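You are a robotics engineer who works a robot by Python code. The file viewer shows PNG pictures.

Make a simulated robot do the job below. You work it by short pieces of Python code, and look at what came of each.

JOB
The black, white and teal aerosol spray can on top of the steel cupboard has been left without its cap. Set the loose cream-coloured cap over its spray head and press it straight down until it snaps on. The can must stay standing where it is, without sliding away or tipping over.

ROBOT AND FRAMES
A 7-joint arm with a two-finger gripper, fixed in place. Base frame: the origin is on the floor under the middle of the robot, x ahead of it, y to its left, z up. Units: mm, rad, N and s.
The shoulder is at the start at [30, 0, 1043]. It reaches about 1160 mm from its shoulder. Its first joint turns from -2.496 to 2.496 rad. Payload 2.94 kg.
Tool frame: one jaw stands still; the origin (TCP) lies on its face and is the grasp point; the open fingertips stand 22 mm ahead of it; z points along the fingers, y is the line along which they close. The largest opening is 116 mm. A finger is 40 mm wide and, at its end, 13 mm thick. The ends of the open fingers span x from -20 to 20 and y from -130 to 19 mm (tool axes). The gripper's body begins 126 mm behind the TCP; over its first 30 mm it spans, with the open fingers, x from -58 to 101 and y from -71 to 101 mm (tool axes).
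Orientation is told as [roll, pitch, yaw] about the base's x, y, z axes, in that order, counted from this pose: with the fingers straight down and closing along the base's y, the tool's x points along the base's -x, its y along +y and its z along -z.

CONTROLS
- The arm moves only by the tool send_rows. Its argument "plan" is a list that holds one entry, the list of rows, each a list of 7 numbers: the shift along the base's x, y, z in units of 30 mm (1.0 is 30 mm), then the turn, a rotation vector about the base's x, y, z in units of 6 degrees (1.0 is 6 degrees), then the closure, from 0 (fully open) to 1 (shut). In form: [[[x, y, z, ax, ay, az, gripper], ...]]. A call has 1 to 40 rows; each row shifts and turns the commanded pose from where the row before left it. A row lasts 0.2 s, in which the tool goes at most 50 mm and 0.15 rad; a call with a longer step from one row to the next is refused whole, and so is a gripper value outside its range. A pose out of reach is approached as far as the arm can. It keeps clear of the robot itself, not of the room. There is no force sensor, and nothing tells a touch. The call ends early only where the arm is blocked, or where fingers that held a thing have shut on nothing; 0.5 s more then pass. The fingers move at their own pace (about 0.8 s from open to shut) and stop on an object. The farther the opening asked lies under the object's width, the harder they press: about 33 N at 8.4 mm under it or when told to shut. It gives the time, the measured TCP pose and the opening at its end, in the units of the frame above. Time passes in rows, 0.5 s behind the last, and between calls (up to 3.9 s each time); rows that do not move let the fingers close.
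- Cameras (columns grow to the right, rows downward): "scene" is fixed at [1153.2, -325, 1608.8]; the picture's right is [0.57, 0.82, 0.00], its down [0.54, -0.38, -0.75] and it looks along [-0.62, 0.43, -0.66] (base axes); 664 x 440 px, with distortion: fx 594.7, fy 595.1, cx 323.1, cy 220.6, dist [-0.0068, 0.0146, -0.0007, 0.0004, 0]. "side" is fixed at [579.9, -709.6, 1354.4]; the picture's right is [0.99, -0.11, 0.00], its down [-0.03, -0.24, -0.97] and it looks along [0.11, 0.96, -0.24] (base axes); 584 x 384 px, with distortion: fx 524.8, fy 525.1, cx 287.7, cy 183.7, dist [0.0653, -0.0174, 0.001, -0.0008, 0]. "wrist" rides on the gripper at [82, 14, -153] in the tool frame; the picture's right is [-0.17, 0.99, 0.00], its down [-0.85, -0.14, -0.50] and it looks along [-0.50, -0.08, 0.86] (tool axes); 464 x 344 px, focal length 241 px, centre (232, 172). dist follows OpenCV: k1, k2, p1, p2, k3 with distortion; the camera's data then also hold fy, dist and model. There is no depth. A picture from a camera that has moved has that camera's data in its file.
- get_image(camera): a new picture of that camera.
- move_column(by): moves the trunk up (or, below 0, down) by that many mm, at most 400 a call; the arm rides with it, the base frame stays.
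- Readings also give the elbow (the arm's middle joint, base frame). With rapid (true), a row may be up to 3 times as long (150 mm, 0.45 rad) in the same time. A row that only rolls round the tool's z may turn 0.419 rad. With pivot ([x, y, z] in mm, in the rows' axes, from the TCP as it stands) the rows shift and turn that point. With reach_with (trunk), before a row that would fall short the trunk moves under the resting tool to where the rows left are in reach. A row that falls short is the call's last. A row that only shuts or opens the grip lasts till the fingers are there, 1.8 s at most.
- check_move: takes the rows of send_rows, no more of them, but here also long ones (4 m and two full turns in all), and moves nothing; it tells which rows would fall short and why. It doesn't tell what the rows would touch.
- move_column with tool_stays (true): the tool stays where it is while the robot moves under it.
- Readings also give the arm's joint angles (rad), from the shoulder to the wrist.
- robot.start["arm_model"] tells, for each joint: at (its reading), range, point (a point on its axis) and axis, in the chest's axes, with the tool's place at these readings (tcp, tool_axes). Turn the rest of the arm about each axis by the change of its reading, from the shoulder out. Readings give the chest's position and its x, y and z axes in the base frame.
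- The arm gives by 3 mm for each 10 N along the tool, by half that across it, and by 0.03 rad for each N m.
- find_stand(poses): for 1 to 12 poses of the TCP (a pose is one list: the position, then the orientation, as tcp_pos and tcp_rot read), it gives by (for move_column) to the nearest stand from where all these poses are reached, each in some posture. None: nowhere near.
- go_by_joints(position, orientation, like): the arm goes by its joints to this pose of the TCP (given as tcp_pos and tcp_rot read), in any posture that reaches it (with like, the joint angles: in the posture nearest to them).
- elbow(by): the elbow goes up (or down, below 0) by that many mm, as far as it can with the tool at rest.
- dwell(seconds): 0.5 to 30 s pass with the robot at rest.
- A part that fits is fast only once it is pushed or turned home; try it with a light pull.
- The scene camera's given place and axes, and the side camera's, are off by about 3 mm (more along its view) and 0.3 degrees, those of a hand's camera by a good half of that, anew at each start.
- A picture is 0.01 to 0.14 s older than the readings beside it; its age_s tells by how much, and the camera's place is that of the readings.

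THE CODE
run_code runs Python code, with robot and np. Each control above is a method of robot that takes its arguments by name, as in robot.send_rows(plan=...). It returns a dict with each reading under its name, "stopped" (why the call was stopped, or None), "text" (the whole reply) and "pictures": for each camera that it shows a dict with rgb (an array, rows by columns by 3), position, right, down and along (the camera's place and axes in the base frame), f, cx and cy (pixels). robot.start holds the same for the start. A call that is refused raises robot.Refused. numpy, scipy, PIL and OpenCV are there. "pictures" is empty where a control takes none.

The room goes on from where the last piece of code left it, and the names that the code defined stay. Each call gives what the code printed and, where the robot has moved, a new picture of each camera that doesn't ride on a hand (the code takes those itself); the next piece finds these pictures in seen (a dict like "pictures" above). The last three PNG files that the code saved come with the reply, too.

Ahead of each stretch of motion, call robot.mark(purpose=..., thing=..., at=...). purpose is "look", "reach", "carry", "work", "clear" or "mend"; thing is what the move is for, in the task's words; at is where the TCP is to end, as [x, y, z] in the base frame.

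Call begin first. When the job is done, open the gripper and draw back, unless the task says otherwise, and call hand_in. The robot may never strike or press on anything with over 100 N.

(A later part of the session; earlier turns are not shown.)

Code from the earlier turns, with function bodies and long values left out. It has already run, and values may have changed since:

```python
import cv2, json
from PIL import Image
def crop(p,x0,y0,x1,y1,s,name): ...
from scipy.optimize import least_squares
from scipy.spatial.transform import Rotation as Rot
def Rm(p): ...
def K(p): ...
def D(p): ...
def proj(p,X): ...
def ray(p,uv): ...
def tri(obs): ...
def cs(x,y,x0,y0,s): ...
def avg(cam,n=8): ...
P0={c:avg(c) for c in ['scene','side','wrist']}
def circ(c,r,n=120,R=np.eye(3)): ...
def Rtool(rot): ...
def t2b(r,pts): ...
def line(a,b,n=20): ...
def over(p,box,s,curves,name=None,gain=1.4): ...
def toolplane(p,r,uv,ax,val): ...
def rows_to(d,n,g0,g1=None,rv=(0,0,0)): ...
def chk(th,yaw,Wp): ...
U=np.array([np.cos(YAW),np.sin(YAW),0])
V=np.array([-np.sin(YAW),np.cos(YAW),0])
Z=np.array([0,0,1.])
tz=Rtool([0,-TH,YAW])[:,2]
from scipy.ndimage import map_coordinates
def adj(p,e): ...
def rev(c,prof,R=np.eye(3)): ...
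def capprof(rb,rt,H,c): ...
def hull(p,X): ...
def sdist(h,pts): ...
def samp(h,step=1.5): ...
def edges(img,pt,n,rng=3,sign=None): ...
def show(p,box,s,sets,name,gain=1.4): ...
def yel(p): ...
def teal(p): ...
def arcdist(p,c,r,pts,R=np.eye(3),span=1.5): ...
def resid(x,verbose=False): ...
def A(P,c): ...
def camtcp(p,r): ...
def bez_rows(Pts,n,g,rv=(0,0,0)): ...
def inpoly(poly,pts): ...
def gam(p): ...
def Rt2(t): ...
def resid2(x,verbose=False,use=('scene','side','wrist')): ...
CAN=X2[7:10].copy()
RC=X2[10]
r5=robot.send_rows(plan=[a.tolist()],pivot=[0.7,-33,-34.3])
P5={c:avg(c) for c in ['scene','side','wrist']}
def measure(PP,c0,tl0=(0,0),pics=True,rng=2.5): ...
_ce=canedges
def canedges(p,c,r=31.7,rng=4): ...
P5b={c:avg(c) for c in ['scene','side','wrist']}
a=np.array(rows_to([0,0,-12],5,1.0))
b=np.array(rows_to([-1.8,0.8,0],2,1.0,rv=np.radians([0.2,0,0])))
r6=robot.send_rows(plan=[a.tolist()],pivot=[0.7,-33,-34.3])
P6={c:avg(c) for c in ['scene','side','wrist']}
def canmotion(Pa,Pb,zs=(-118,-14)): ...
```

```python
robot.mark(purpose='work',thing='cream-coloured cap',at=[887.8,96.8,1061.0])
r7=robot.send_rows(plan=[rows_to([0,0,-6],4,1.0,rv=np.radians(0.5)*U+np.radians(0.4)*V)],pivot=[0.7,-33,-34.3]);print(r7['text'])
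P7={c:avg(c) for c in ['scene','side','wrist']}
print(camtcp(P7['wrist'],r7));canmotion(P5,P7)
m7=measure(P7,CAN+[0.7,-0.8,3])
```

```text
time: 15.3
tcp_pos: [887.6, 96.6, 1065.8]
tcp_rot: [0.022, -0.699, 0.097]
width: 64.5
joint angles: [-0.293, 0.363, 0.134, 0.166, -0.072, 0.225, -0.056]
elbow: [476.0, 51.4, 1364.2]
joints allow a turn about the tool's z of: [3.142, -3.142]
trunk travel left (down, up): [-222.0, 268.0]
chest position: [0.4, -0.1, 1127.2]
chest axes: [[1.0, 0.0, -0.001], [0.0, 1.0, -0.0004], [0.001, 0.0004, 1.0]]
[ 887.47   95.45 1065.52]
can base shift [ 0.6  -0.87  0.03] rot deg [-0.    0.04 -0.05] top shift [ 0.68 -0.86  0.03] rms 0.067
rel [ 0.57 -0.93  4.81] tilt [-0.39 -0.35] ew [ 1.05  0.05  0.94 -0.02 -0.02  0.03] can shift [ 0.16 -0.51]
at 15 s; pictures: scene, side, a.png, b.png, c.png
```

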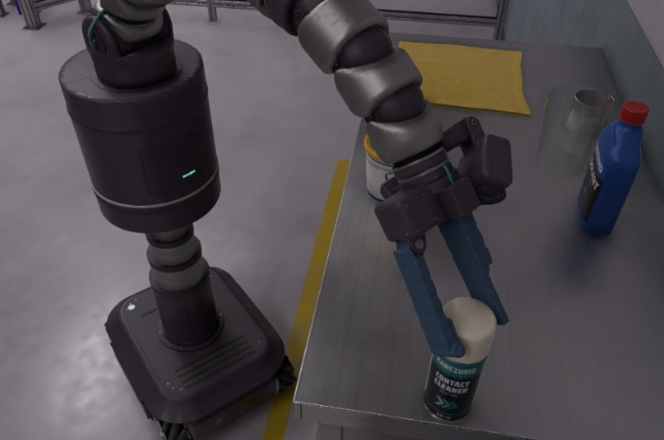

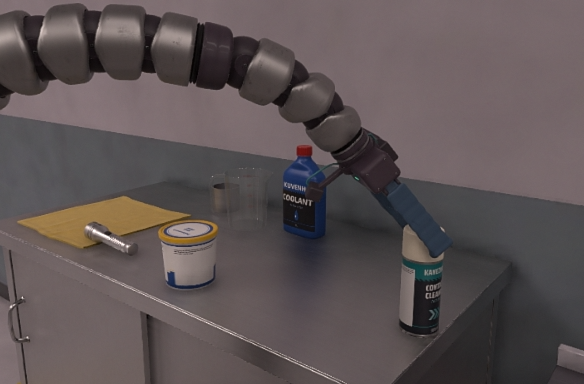

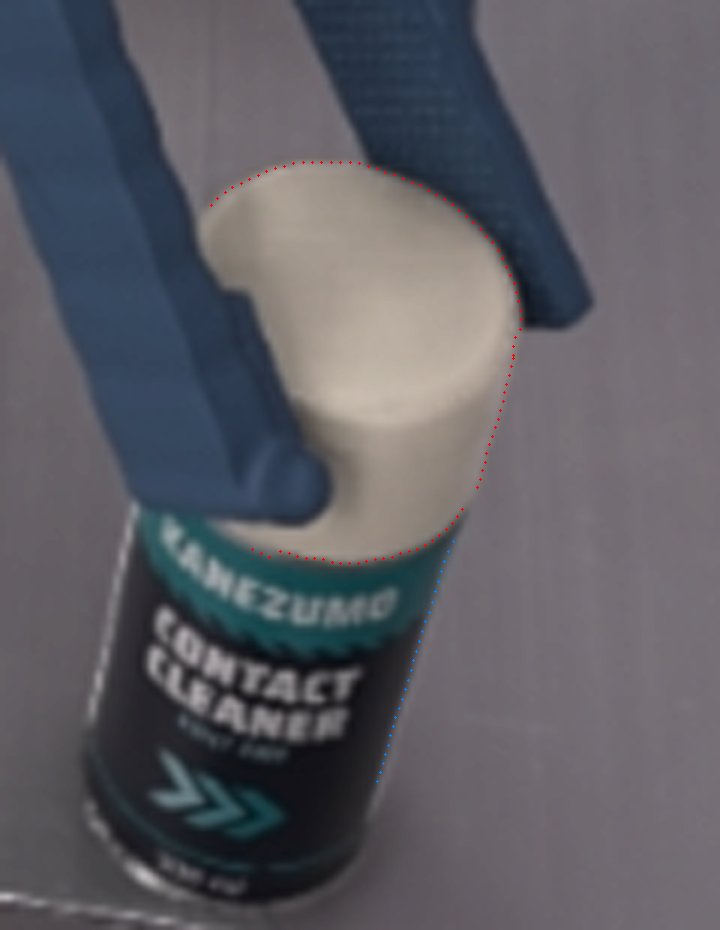

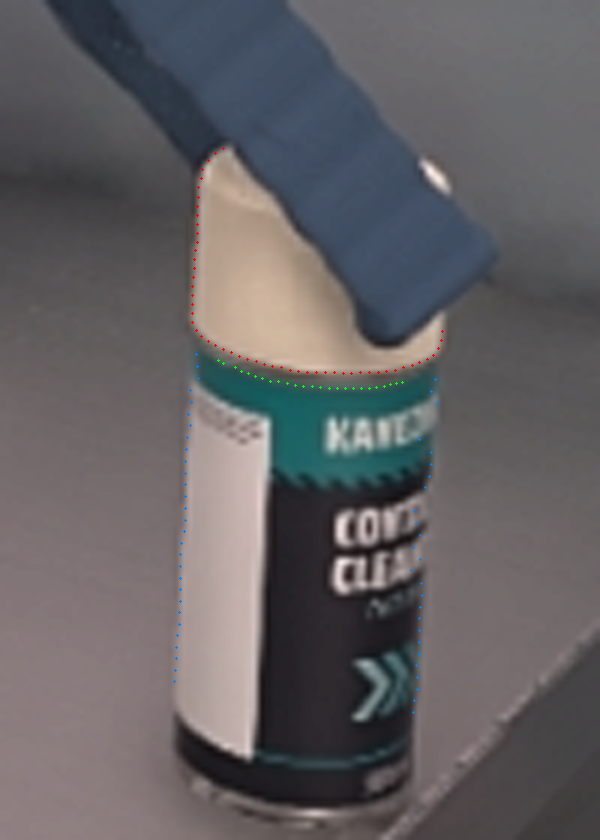

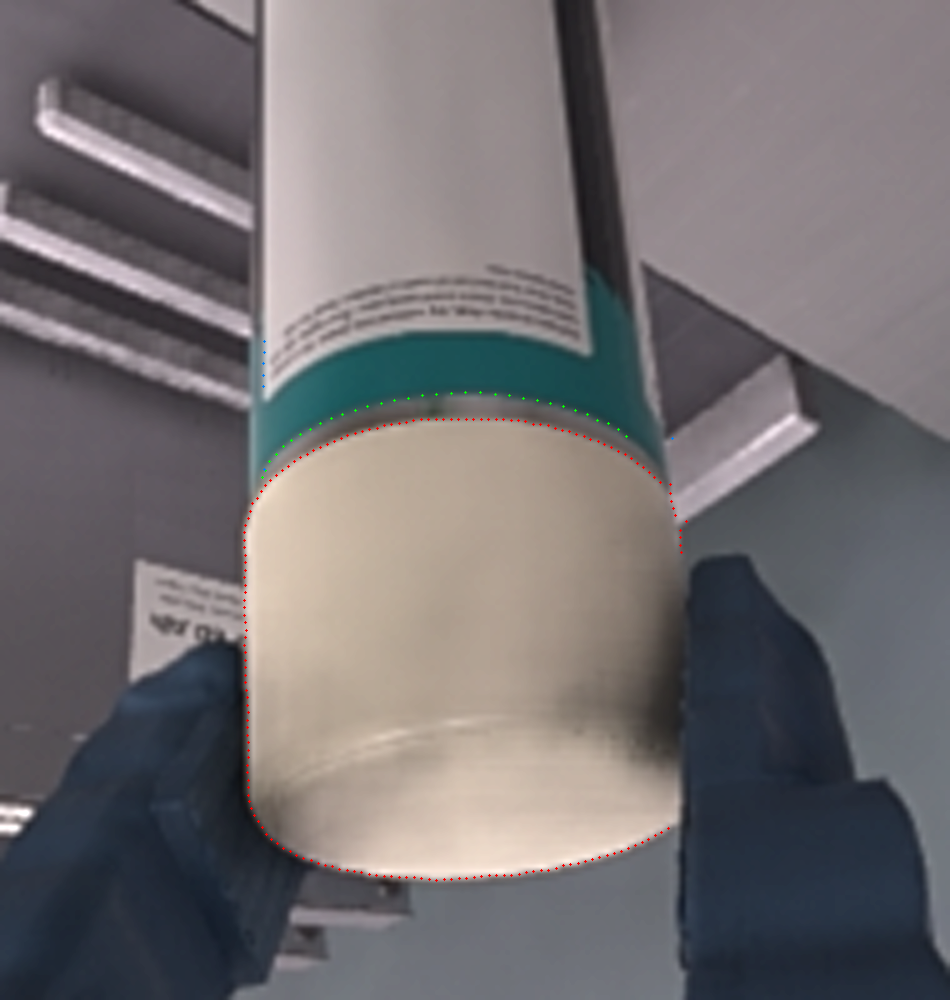

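```python
r8=robot.send_rows(plan=[rows_to([-0.8,0,-5],4,1.0,rv=np.radians(0.3)*U+np.radians(0.3)*V)],pivot=[0.7,-33,-34.3]);print(r8['text'])
P8={c:avg(c) for c in ['scene','side','wrist']}
print(camtcp(P8['wrist'],r8));canmotion(P5,P8)
m8=measure(P8,CAN+[0.7,-0.8,r8['tcp_pos'][2]-1061])
```

```text
time: 16.1
tcp_pos: [887.4, 96.7, 1065.6]
tcp_rot: [0.019, -0.699, 0.098]
width: 64.5
joint angles: [-0.293, 0.365, 0.134, 0.164, -0.072, 0.227, -0.058]
elbow: [478.1, 52.8, 1361.1]
joints allow a turn about the tool's z of: [3.142, -3.142]
trunk travel left (down, up): [-222.0, 268.0]
chest position: [-0.8, 0.5, 1128.9]
chest axes: [[1.0, 0.0, -0.0001], [0.0, 1.0, -0.0003], [0.0001, 0.0003, 1.0]]
[ 887.28   95.16 1065.35]
can base shift [ 0.57 -0.88  0.01] rot deg [-0.01  0.09 -0.1 ] top shift [ 0.77 -0.85  0.01] rms 0.066
rel [ 0.73 -1.03  4.87] tilt [-0.51 -0.52] ew [ 1.02  0.2   0.98 -0.03 -0.01  0.04] can shift [ 0.35 -0.67]
at 16 s; pictures: scene, side, a.png, b.png, c.png
```

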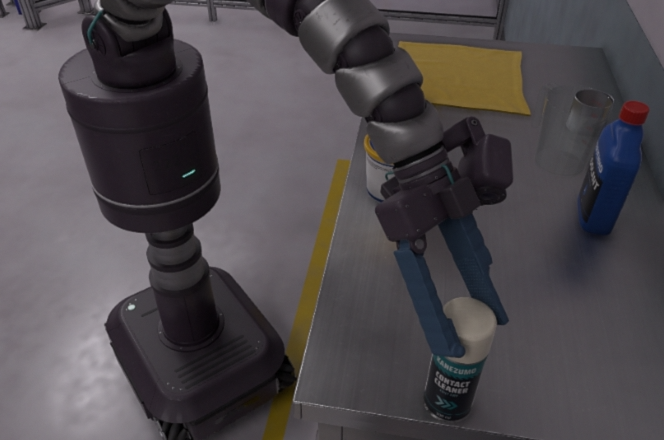

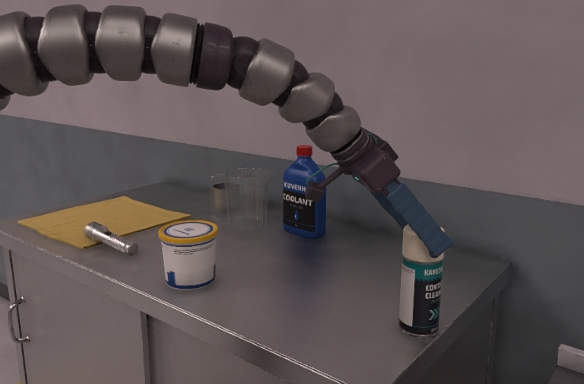

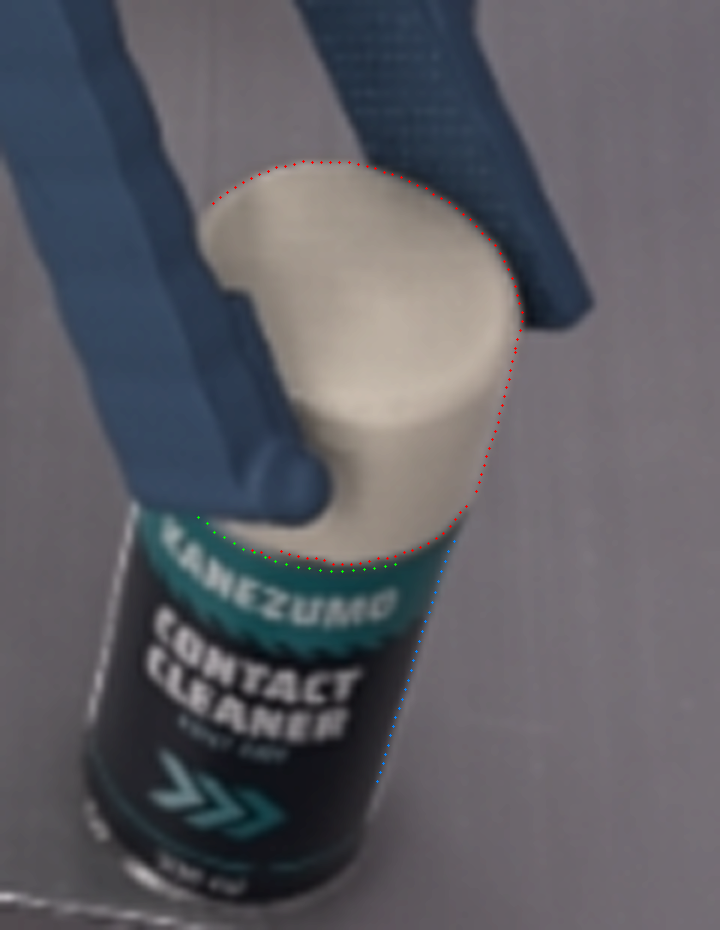

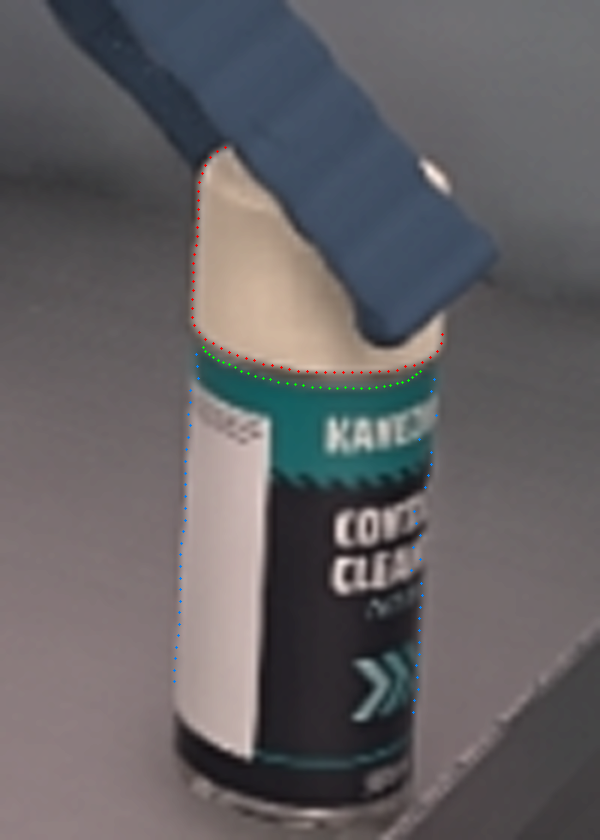

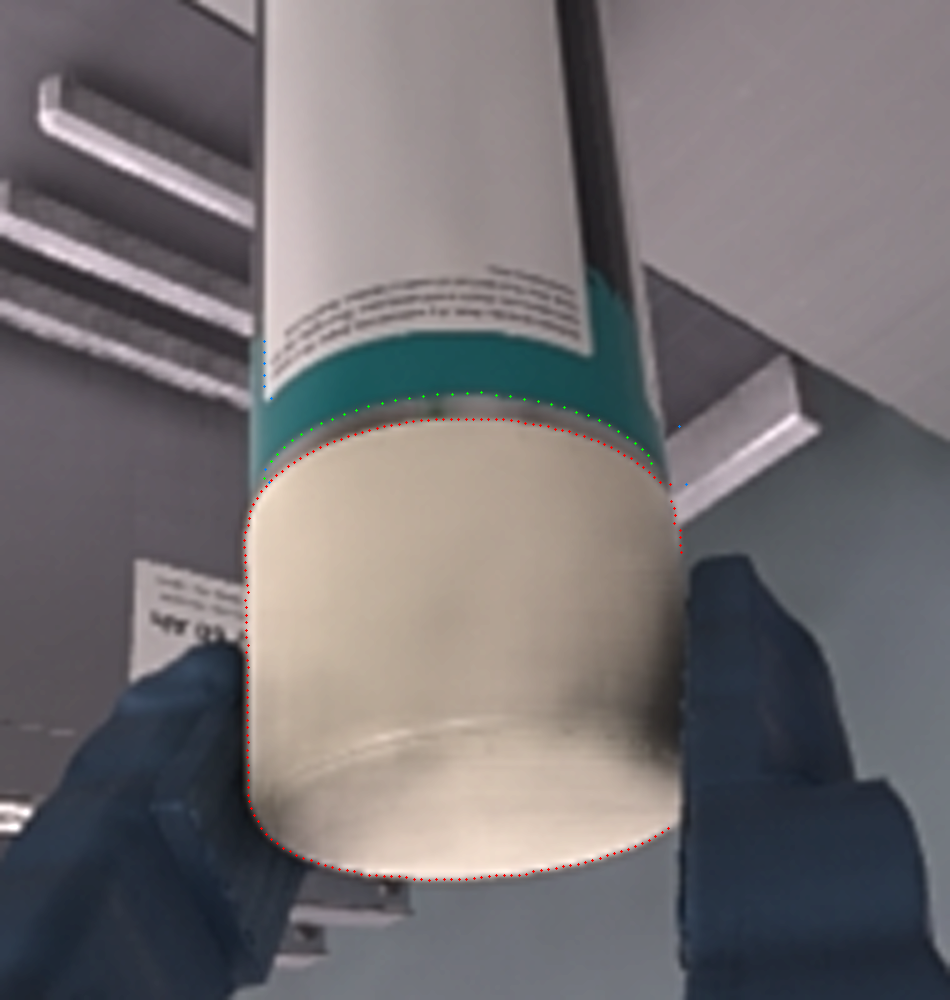

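```python
robot.mark(purpose='work',thing='cream-coloured cap',at=[887.5,96.5,1068.0])
r9=robot.send_rows(plan=[rows_to([1.3,-0.6,18.3],6,1.0,rv=-np.radians(0.9)*U-np.radians(0.8)*V)],pivot=[0.7,-33,-34.3]);print(r9['text'])
P9={c:avg(c) for c in ['scene','side','wrist']}
print(camtcp(P9['wrist'],r9));canmotion(P5,P9)
m9=measure(P9,CAN+[0.7,-0.8,r9['tcp_pos'][2]-1061])
```

```text
time: 17.7
tcp_pos: [887.0, 95.4, 1065.2]
tcp_rot: [0.021, -0.689, 0.096]
width: 64.5
joint angles: [-0.288, 0.361, 0.133, 0.166, -0.07, 0.23, -0.059]
elbow: [474.8, 49.3, 1365.2]
joints allow a turn about the tool's z of: [3.142, -3.142]
trunk travel left (down, up): [-222.0, 268.0]
chest position: [3.1, 0.5, 1127.2]
chest axes: [[1.0, 0.0, -0.0026], [0.0, 1.0, -0.0004], [0.0026, 0.0004, 1.0]]
[ 887.93   94.48 1066.52]
can base shift [-1.07 -1.7   0.24] rot deg [ 0.12  0.37 -0.04] top shift [-0.23 -1.98  0.24] rms 0.078
rel [-0.15 -1.95  5.12] tilt [-0.01 -0.44] ew [ 0.16 -0.84 -0.24 -0.05  0.01  0.04] can shift [-0.2  -1.48]
at 18 s; pictures: scene, side, a.png, b.png, c.png
```

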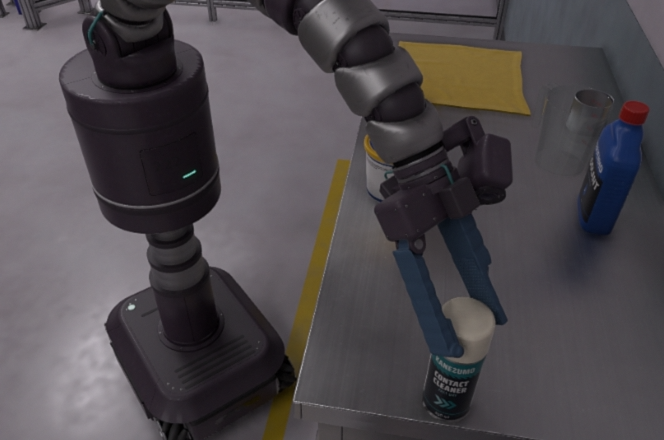

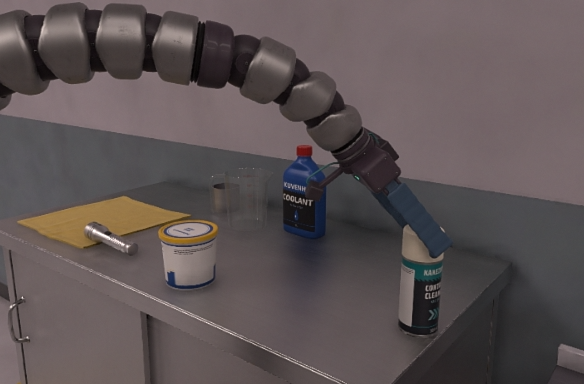

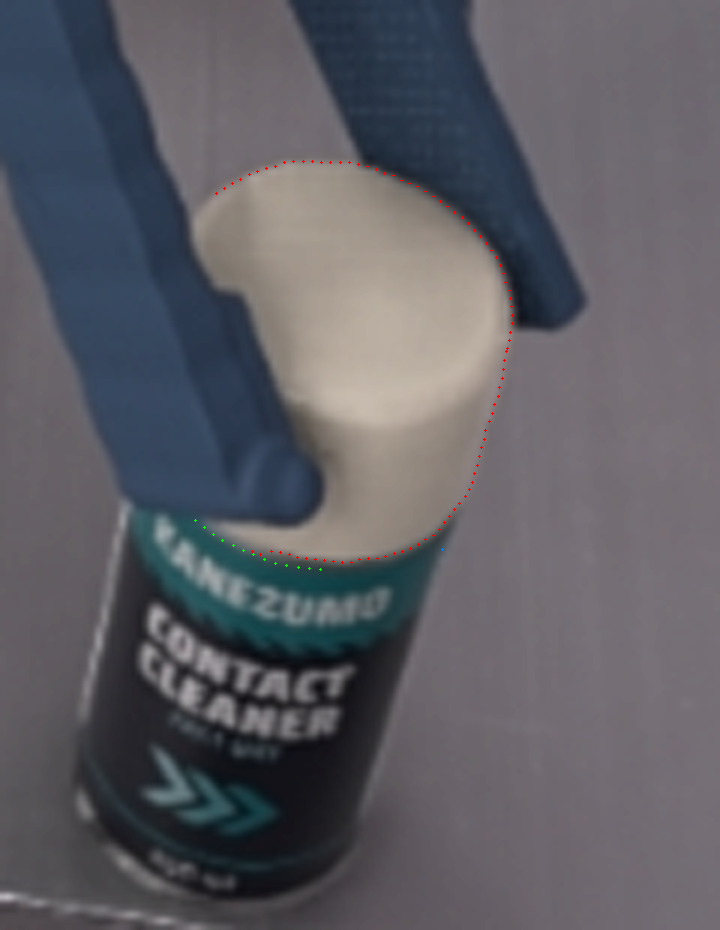

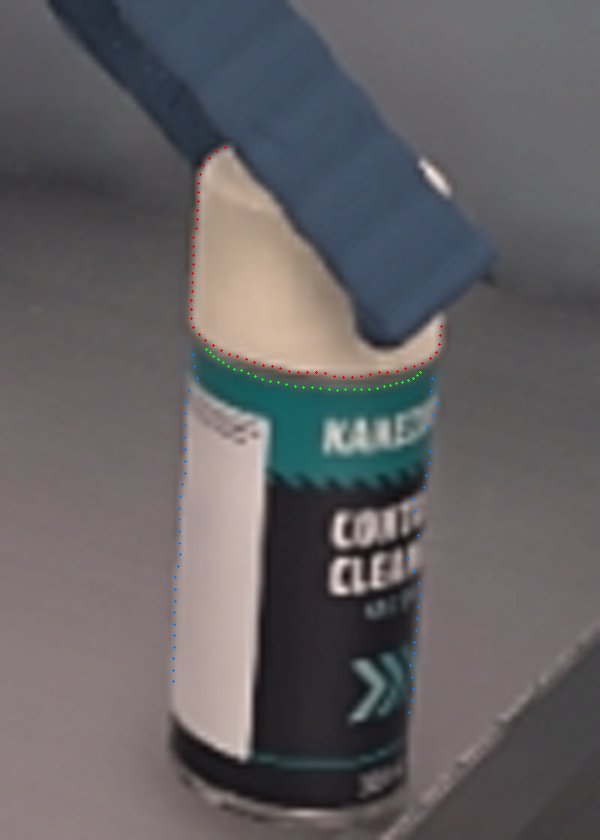

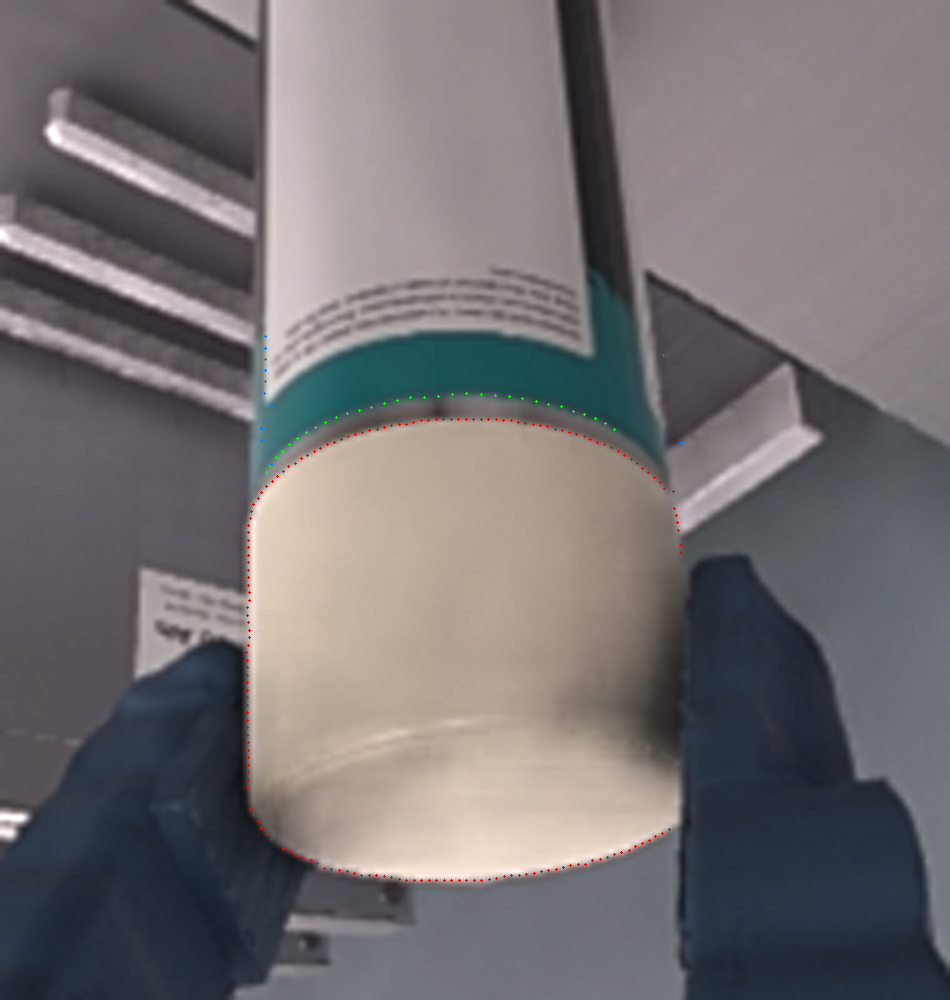

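```python
r10=robot.send_rows(plan=[rows_to([0.3,0.7,3.0],2,1.0,rv=np.radians([-0.1,-0.3,0]))],pivot=[0.7,-33,-34.3]);print(r10['text'])
P10={c:avg(c) for c in ['scene','side','wrist']}
print(camtcp(P10['wrist'],r10));canmotion(P5,P10)
m10=measure(P10,CAN+[0,-1.5,r10['tcp_pos'][2]-1061],pics=False)
def gap(PP):
    a=PP['wrist']['rgb'].astype(float)[:,188:194].mean(1)
    t=(a[:,1]+a[:,2])/2-a[:,0];y=a[:,1]-a[:,2]
    return np.round(t[94:104]),np.round(a[98:108,1])
for PP in [P6,P7,P8,P9,P10]: print(*gap(PP))
Image.fromarray(np.hstack([over(PP['wrist'],(130,60,235,130),4,[],None,1.5) for PP in [P6,P8,P10]])).save('a.png')
Image.fromarray(np.hstack([over(PP['side'],(390,215,460,345),6,[],None,1.5) for PP in [P6,P8,P10]])).save('b.png')
```

```text
time: 18.4
tcp_pos: [887.6, 97.3, 1069.7]
tcp_rot: [0.018, -0.696, 0.1]
width: 64.5
joint angles: [-0.288, 0.358, 0.131, 0.169, -0.077, 0.225, -0.051]
elbow: [473.7, 53.4, 1366.0]
joints allow a turn about the tool's z of: [3.142, -3.142]
trunk travel left (down, up): [-222.0, 268.0]
chest position: [3.1, 0.5, 1127.2]
chest axes: [[1.0, 0.0, -0.0027], [0.0, 1.0, -0.0004], [0.0027, 0.0004, 1.0]]
[ 887.49   96.71 1069.37]
can base shift [ 0.34 -0.15  3.47] rot deg [ 0.05 -0.14 -0.03] top shift [ 0.01 -0.26  3.47] rms 0.083
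rel [-0.    0.19  7.88] tilt [ 0.01 -0.77] ew [ 0.21 -0.94  0.1  -0.05 -0.03 -0.07] can shift [-0.16  0.85]
[36. 36. 32. 23. 10. -0. -4. -5. -6. -9.] [ 64.  70.  68.  66.  64.  71. 101. 104. 102. 103.]
[36. 36. 36. 33. 23. 10.  1. -4. -6. -8.] [ 51.  64.  70.  68.  66.  72. 103. 106. 106. 106.]
[37. 36. 36. 34. 26. 13.  2. -4. -6. -8.] [ 51.  60.  73.  71.  67.  72. 101. 106. 106. 106.]
[36. 36. 36. 33. 26. 13.  2. -3. -6. -9.] [ 51.  60.  74.  72.  69.  72.  98. 106. 106. 107.]
[37. 37. 36. 34. 26. 13.  1. -4. -6. -9.] [ 51.  61.  75.  74.  71.  74.  98. 107. 107. 108.]
at 18 s; pictures: scene, side, a.png, b.png
```

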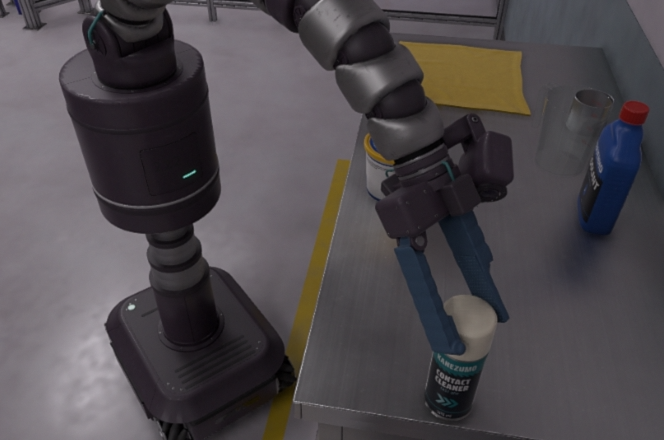

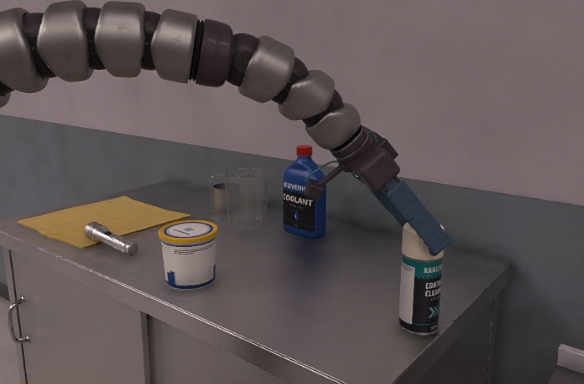

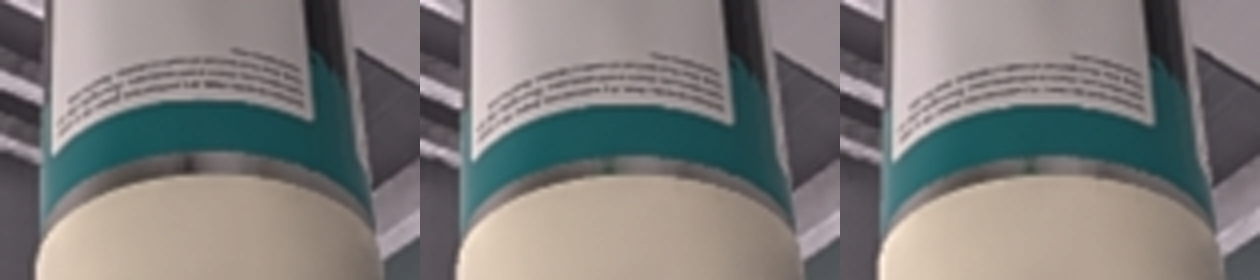

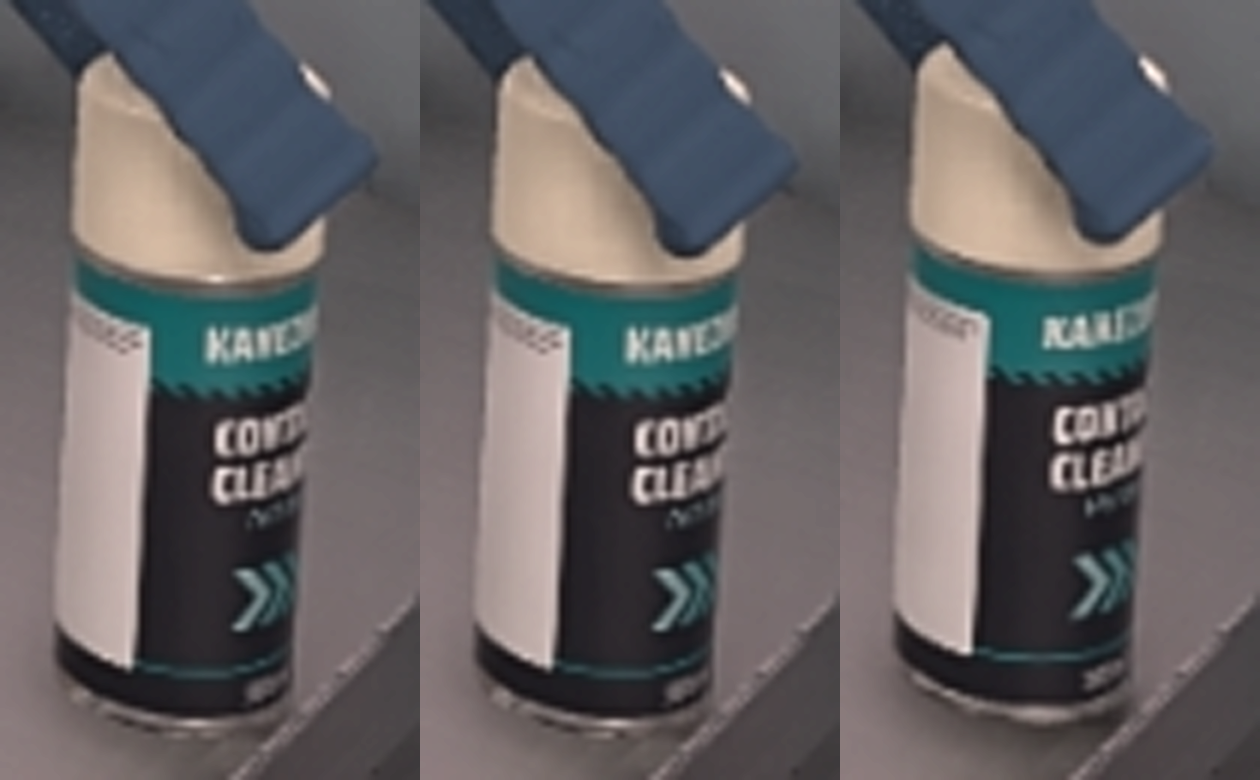

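```python
robot.mark(purpose='work',thing='cream-coloured cap',at=[887.6,97.0,1065.5])
r11=robot.send_rows(plan=[rows_to([0,0,-5.8],3,1.0)]);print(r11['tcp_pos'],r11['stopped'])
P11={c:avg(c,4) for c in ['scene','side']};x=canmotion(P5,P11)
if abs(x[2])<0.7:
    end=np.array(r11['tcp_pos'])-115*tz+14*V
    robot.mark(purpose='clear',thing='cream-coloured cap',at=[float(v) for v in end])
    rows,Q=bez_rows([[0,0,0],12*V-3*tz,14*V-35*tz,-115*tz+14*V],9,0.0)
    rows=[[0,0,0,0,0,0,0.25]]+rows
    c=robot.check_move(plan=[rows])['text'];print(c)
    if 'every row' in c:
        r12=robot.send_rows(plan=[rows]);print(r12['text'])
P12={c:avg(c) for c in ['scene','side','wrist']};canmotion(P0,P12)
over(P12['scene'],(400,270,530,430),6,[],'a.png',1.5);over(P12['side'],(370,200,470,345),6,[],'b.png',1.5);over(P12['wrist'],(0,0,464,344),2,[],'c.png',1.3);
```

```text
[886.9, 97.8, 1065.5] None
can base shift [2.04 0.13 0.22] rot deg [-0.02 -0.5  -0.2 ] top shift [0.9  0.17 0.21] rms 0.075
every row is in reach
time: 22.1
tcp_pos: [812.1, 104.4, 1152.3]
tcp_rot: [0.019, -0.699, 0.1]
width: 116.0
joint angles: [-0.246, 0.246, 0.089, 0.271, -0.171, 0.206, 0.075]
elbow: [402.3, 45.6, 1461.3]
joints allow a turn about the tool's z of: [2.967, -3.142]
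trunk travel left (down, up): [-222.0, 268.0]
chest position: [2.6, 0.5, 1127.3]
chest axes: [[1.0, 0.0, -0.0022], [0.0, 1.0, -0.0003], [0.0022, 0.0003, 1.0]]
can base shift [ 1.95  0.05 -0.1 ] rot deg [-0.02 -0.01 -0.01] top shift [ 1.93  0.09 -0.1 ] rms 0.095
at 22 s; pictures: scene, side, a.png, b.png, c.png
```

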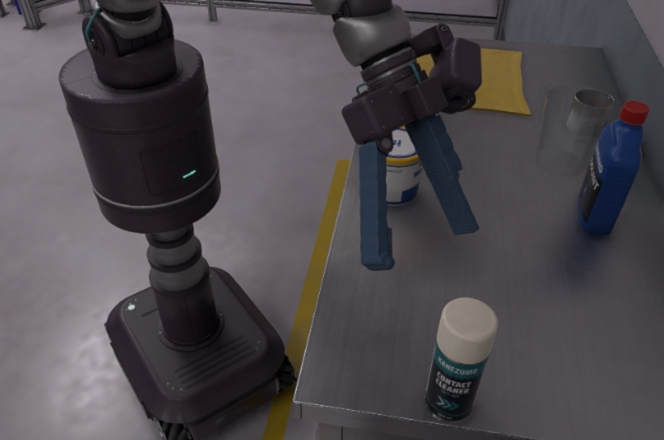

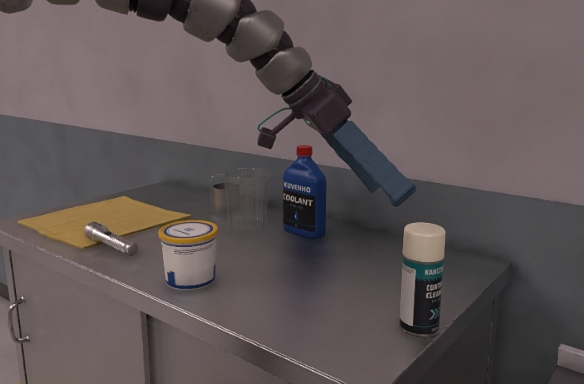

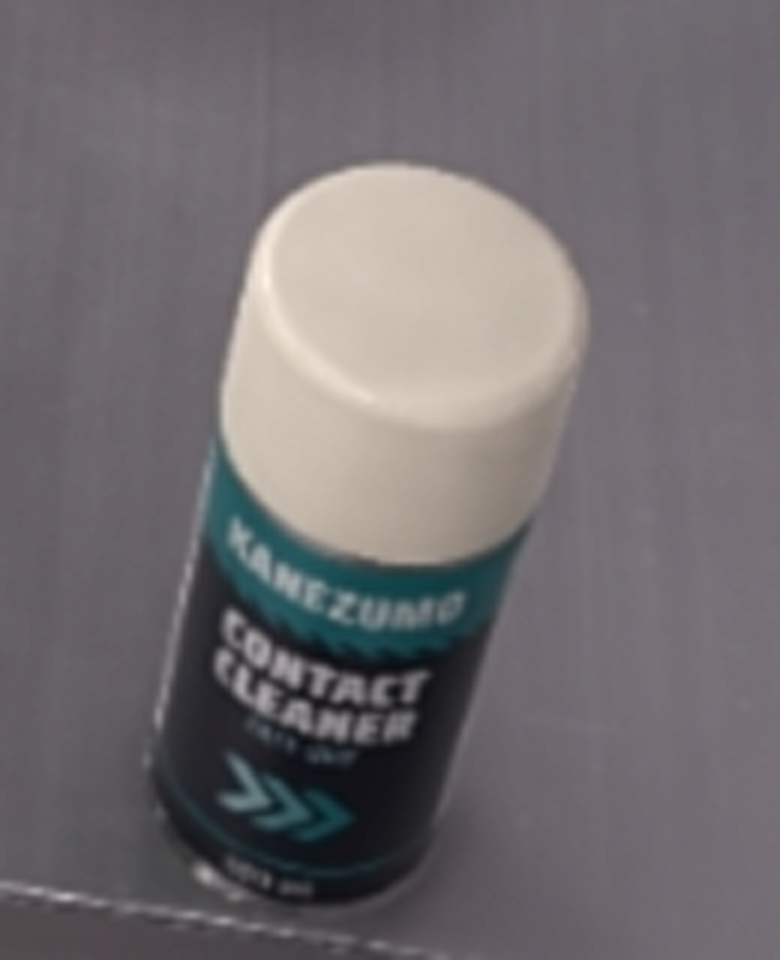

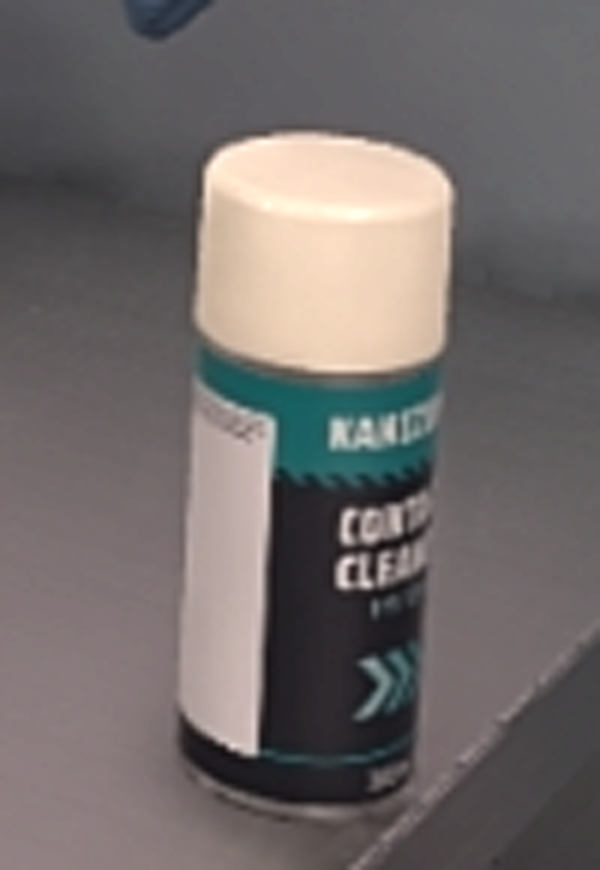

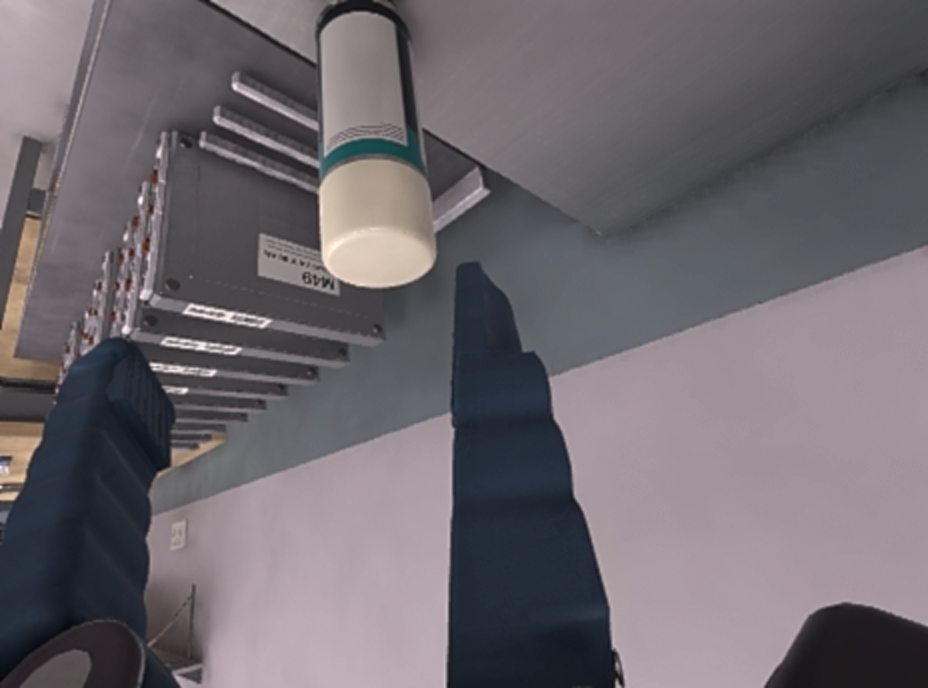

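Request:
hand_in()

```text
Handed in.
```

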